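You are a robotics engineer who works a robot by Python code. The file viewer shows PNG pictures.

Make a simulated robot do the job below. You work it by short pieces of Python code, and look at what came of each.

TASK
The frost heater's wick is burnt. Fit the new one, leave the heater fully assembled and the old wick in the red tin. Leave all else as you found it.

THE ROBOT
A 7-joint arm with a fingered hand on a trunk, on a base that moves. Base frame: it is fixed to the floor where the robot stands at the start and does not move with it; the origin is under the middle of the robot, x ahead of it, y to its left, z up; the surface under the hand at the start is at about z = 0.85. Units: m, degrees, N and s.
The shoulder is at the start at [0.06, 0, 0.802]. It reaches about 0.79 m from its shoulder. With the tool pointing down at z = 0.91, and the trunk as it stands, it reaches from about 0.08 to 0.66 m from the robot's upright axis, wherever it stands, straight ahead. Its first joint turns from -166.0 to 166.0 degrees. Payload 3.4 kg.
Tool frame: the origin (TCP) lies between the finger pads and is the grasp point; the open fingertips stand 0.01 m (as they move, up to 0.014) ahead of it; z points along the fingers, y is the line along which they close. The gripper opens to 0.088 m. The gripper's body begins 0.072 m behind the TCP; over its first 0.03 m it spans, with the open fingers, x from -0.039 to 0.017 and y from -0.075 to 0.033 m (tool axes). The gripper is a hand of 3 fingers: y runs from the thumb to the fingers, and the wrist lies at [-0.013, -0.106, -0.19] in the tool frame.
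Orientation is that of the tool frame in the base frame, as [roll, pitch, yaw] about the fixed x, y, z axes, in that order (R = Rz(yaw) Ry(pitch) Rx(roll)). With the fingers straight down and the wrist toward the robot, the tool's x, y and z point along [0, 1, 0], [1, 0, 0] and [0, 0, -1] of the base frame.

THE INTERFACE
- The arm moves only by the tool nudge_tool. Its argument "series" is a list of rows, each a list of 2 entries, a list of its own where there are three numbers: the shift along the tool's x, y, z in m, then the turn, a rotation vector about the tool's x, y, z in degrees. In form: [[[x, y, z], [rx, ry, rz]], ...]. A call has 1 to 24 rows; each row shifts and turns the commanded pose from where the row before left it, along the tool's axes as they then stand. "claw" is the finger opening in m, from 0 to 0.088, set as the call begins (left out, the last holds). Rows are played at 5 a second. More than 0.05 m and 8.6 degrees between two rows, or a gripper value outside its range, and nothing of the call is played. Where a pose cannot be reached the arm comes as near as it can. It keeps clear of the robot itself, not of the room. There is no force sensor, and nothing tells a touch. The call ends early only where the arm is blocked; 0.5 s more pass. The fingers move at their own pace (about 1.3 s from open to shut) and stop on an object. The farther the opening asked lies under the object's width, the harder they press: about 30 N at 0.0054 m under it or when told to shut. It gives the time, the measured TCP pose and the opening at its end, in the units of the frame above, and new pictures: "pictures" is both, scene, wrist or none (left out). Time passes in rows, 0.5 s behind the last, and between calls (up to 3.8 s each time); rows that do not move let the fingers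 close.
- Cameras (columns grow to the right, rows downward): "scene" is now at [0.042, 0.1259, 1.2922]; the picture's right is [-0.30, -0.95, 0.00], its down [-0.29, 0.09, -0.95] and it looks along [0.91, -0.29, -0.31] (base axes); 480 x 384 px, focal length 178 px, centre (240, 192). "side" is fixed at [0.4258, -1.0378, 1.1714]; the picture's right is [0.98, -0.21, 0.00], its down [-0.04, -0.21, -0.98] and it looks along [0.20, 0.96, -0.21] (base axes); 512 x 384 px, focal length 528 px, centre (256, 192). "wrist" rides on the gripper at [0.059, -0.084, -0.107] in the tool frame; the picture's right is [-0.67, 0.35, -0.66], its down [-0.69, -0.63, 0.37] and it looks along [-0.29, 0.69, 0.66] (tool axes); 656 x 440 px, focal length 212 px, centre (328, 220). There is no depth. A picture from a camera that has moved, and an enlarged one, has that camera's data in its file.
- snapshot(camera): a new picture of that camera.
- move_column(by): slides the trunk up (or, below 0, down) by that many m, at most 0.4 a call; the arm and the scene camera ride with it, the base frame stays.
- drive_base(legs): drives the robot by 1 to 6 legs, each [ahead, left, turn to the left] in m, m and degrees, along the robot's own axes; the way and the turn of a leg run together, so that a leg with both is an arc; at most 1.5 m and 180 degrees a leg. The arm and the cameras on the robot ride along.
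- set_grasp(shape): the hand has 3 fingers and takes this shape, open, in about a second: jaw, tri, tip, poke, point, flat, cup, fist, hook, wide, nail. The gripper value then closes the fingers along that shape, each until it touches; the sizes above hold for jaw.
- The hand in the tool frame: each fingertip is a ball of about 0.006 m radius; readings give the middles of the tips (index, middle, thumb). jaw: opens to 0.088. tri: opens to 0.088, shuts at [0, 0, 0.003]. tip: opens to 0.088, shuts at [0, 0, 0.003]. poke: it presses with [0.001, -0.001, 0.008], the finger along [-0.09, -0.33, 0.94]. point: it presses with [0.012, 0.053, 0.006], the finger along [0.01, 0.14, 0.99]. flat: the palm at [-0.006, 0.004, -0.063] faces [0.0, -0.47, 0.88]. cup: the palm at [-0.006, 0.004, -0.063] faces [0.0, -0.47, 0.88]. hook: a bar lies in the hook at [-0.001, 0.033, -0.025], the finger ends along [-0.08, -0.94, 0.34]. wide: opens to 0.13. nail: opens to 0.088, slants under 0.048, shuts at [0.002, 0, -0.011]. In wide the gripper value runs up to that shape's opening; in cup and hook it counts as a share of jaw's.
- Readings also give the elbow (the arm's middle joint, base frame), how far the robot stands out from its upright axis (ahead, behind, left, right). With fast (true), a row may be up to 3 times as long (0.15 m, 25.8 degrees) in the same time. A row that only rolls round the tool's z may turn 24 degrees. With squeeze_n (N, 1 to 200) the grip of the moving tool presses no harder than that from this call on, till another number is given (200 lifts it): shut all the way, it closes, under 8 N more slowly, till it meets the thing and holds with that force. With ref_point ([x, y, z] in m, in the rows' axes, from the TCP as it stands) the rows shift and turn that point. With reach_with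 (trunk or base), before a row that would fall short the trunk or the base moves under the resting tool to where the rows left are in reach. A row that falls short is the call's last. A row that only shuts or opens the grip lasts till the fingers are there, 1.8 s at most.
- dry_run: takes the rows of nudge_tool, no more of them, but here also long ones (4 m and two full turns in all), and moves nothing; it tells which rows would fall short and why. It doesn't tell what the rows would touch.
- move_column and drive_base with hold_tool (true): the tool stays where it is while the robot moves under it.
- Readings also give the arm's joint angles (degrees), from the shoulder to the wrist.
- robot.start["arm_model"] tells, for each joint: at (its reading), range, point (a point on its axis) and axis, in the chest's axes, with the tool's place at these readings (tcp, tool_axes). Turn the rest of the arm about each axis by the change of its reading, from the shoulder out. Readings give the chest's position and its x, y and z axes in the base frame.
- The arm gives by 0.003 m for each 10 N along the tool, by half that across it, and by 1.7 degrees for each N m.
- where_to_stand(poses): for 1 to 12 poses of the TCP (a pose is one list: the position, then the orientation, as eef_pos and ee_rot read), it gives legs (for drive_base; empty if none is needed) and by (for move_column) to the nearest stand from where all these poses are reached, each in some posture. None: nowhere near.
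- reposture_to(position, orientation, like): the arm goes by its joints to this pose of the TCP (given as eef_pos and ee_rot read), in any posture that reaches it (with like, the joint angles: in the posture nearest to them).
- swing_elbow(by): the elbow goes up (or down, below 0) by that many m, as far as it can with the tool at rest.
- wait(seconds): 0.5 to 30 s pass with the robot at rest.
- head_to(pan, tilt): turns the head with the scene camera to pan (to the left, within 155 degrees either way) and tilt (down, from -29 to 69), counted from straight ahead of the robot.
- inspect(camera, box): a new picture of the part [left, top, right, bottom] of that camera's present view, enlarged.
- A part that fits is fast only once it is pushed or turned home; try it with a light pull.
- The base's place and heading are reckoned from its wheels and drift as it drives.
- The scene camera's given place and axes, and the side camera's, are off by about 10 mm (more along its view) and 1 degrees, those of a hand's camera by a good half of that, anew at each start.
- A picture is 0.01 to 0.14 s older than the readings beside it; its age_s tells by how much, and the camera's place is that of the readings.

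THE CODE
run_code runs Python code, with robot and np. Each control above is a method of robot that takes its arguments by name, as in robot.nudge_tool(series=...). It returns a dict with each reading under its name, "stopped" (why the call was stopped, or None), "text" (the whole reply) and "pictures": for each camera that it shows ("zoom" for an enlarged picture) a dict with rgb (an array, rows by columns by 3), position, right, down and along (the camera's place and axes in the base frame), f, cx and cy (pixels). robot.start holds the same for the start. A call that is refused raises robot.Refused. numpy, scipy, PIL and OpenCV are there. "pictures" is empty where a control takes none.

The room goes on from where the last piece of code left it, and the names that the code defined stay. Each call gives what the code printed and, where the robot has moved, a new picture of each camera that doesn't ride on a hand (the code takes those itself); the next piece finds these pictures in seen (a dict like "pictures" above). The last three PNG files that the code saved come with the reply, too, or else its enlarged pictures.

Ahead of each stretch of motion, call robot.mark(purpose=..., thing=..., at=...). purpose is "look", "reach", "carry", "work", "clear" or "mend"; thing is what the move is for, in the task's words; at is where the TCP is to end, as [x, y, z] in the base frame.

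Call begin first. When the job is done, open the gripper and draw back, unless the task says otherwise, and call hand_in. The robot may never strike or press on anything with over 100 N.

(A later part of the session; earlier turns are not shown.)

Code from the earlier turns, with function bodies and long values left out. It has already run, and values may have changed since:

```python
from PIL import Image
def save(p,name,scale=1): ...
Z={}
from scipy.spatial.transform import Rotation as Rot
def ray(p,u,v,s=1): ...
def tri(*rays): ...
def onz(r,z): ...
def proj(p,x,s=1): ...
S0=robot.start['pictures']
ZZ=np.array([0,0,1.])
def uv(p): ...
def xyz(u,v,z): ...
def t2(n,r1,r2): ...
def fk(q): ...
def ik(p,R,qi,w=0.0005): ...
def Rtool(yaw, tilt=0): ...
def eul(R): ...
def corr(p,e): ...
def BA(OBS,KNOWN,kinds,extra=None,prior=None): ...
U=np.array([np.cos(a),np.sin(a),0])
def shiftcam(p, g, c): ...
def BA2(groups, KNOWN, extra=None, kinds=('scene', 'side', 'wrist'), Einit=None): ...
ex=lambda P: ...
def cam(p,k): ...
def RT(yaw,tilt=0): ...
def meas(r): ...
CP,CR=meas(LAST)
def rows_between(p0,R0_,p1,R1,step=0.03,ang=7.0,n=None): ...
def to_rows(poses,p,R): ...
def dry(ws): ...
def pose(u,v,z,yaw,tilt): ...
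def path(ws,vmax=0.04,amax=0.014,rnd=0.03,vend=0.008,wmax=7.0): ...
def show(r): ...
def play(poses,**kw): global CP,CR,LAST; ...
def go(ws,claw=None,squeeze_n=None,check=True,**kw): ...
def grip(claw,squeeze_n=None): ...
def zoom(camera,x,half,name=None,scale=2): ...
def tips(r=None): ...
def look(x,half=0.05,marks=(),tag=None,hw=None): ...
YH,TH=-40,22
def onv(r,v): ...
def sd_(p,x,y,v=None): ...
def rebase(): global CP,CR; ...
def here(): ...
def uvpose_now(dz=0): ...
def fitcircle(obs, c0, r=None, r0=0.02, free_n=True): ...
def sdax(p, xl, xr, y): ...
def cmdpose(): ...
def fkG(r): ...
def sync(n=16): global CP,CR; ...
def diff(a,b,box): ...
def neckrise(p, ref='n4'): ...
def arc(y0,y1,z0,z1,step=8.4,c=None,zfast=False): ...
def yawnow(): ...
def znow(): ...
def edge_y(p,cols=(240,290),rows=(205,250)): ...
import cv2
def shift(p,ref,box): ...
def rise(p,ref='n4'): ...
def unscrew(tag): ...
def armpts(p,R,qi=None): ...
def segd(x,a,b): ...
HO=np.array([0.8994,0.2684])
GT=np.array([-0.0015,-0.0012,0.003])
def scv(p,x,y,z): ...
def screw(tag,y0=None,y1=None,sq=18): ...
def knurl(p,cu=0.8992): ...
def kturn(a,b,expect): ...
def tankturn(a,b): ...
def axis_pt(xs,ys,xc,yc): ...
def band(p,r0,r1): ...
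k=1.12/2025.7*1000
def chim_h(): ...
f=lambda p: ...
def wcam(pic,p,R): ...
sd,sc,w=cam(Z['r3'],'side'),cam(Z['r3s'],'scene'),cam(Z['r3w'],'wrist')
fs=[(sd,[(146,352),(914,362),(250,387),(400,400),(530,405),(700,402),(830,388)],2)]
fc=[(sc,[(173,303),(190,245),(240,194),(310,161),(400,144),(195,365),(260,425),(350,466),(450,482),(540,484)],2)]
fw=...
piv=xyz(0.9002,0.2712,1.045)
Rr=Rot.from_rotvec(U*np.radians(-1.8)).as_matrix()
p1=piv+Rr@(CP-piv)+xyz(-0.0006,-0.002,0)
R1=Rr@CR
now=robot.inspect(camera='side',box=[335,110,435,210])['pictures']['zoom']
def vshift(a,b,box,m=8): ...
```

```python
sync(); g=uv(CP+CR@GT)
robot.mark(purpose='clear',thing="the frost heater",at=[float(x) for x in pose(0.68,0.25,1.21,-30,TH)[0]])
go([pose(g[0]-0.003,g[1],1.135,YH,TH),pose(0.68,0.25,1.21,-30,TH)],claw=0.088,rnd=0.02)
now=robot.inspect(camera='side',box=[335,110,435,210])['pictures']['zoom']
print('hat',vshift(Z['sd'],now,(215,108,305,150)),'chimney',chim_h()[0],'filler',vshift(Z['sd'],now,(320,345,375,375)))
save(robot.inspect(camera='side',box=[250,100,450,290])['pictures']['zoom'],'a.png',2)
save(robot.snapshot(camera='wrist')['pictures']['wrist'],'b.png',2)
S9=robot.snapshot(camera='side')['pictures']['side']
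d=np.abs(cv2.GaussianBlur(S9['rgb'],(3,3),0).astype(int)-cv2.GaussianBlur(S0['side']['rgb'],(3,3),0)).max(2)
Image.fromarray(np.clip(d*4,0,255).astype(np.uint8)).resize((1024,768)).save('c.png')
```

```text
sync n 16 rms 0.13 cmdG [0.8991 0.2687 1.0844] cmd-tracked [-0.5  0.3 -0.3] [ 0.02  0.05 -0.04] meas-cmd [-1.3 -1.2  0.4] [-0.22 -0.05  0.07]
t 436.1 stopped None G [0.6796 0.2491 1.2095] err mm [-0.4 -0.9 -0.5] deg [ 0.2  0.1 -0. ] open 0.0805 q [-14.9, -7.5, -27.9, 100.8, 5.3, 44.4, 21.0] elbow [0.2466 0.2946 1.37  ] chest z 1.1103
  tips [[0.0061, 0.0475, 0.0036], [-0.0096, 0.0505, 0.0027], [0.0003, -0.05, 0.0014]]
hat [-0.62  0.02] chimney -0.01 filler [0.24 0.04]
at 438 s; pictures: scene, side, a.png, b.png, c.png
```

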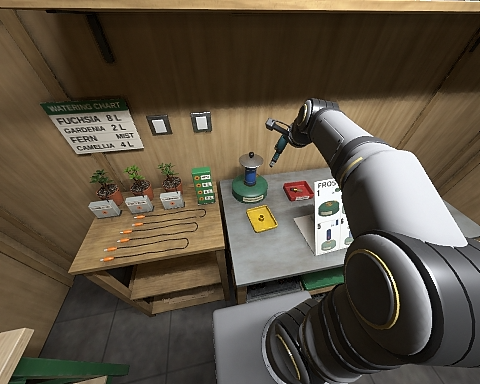

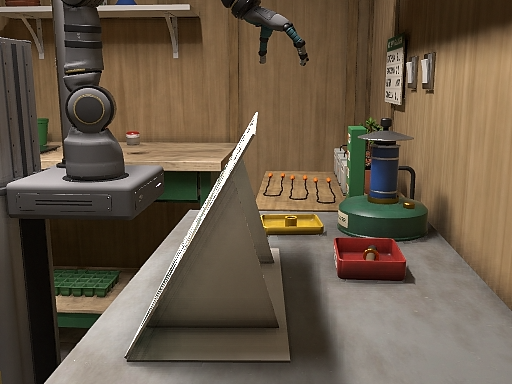

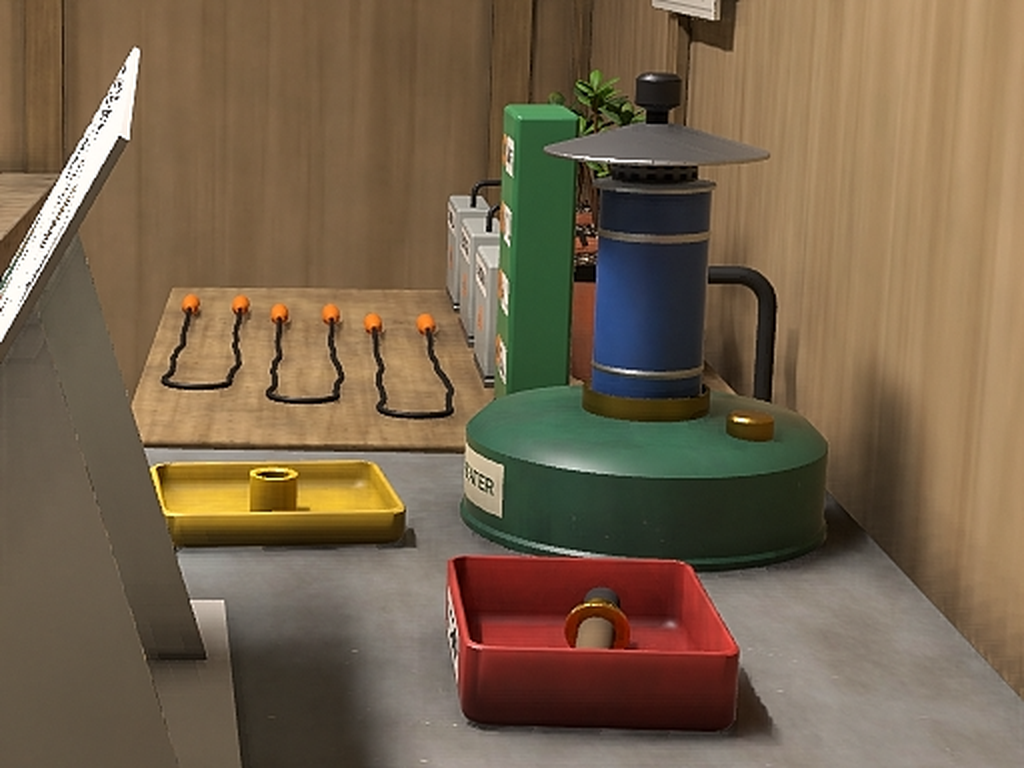

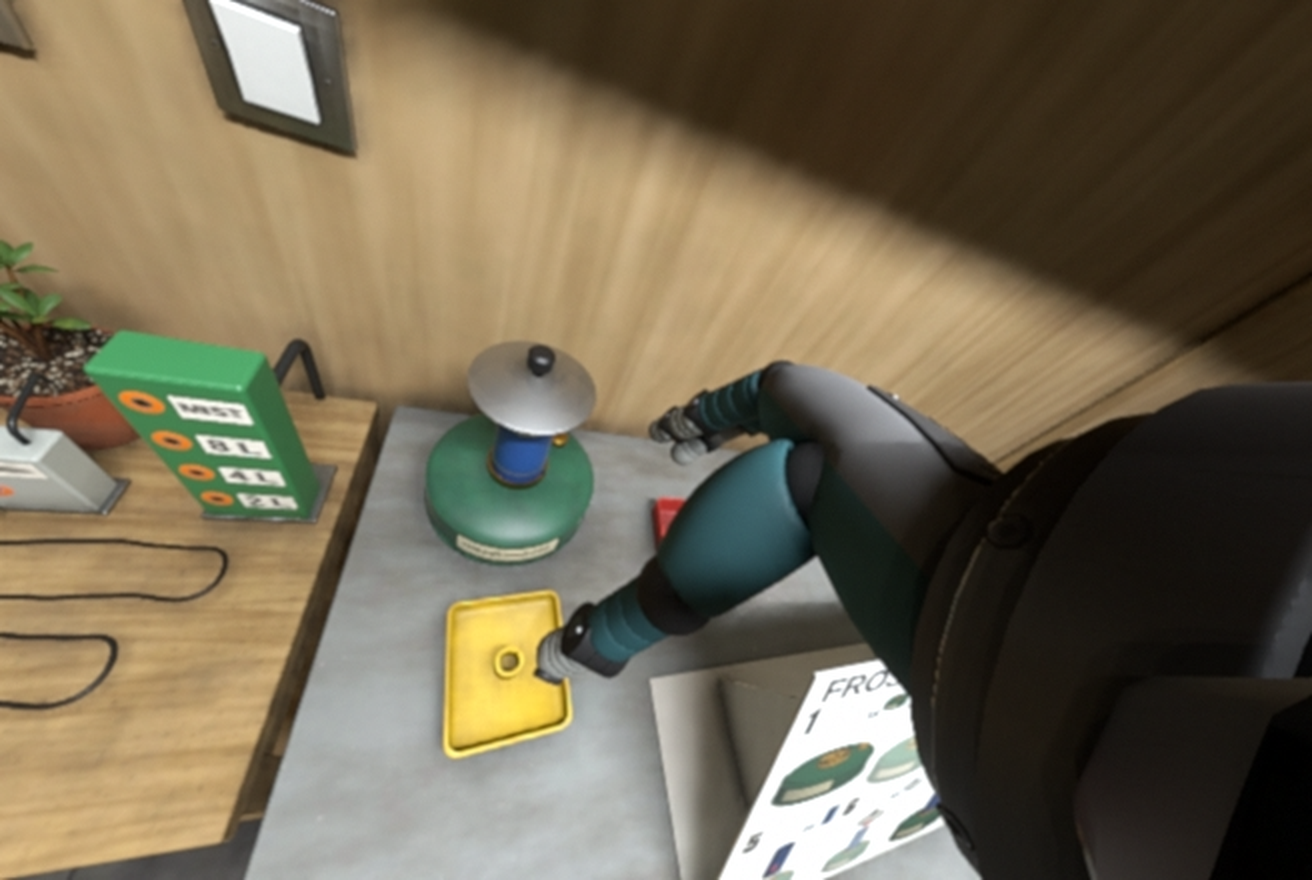

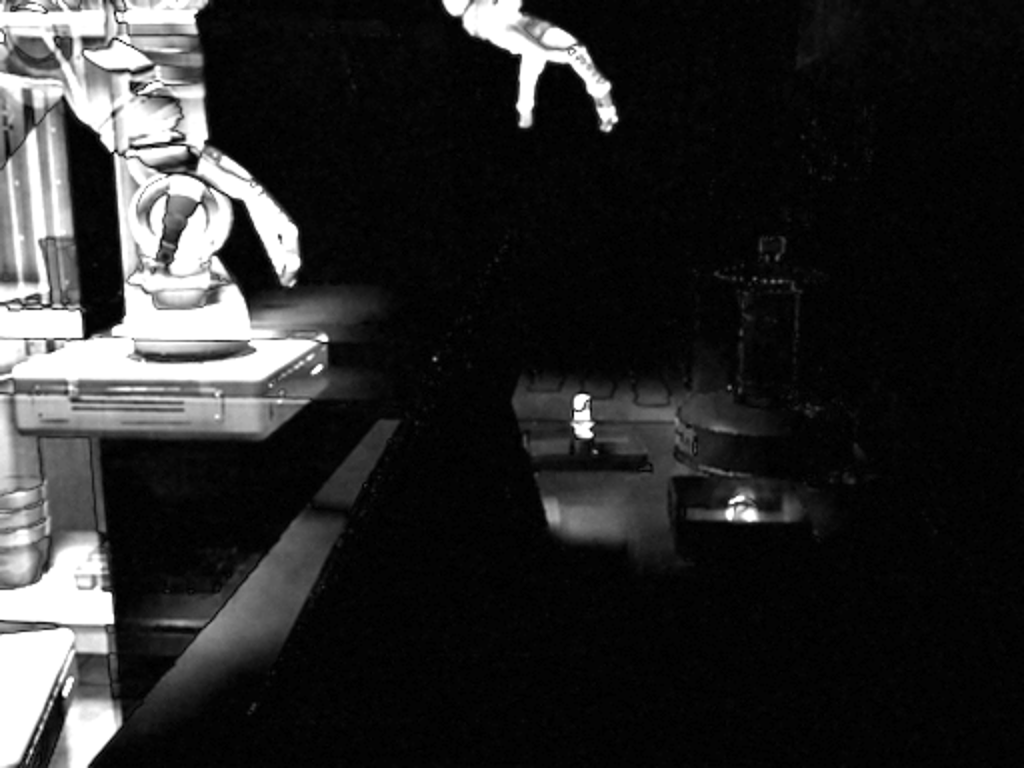

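Request:
hand_in()

```text
Handed in.
```

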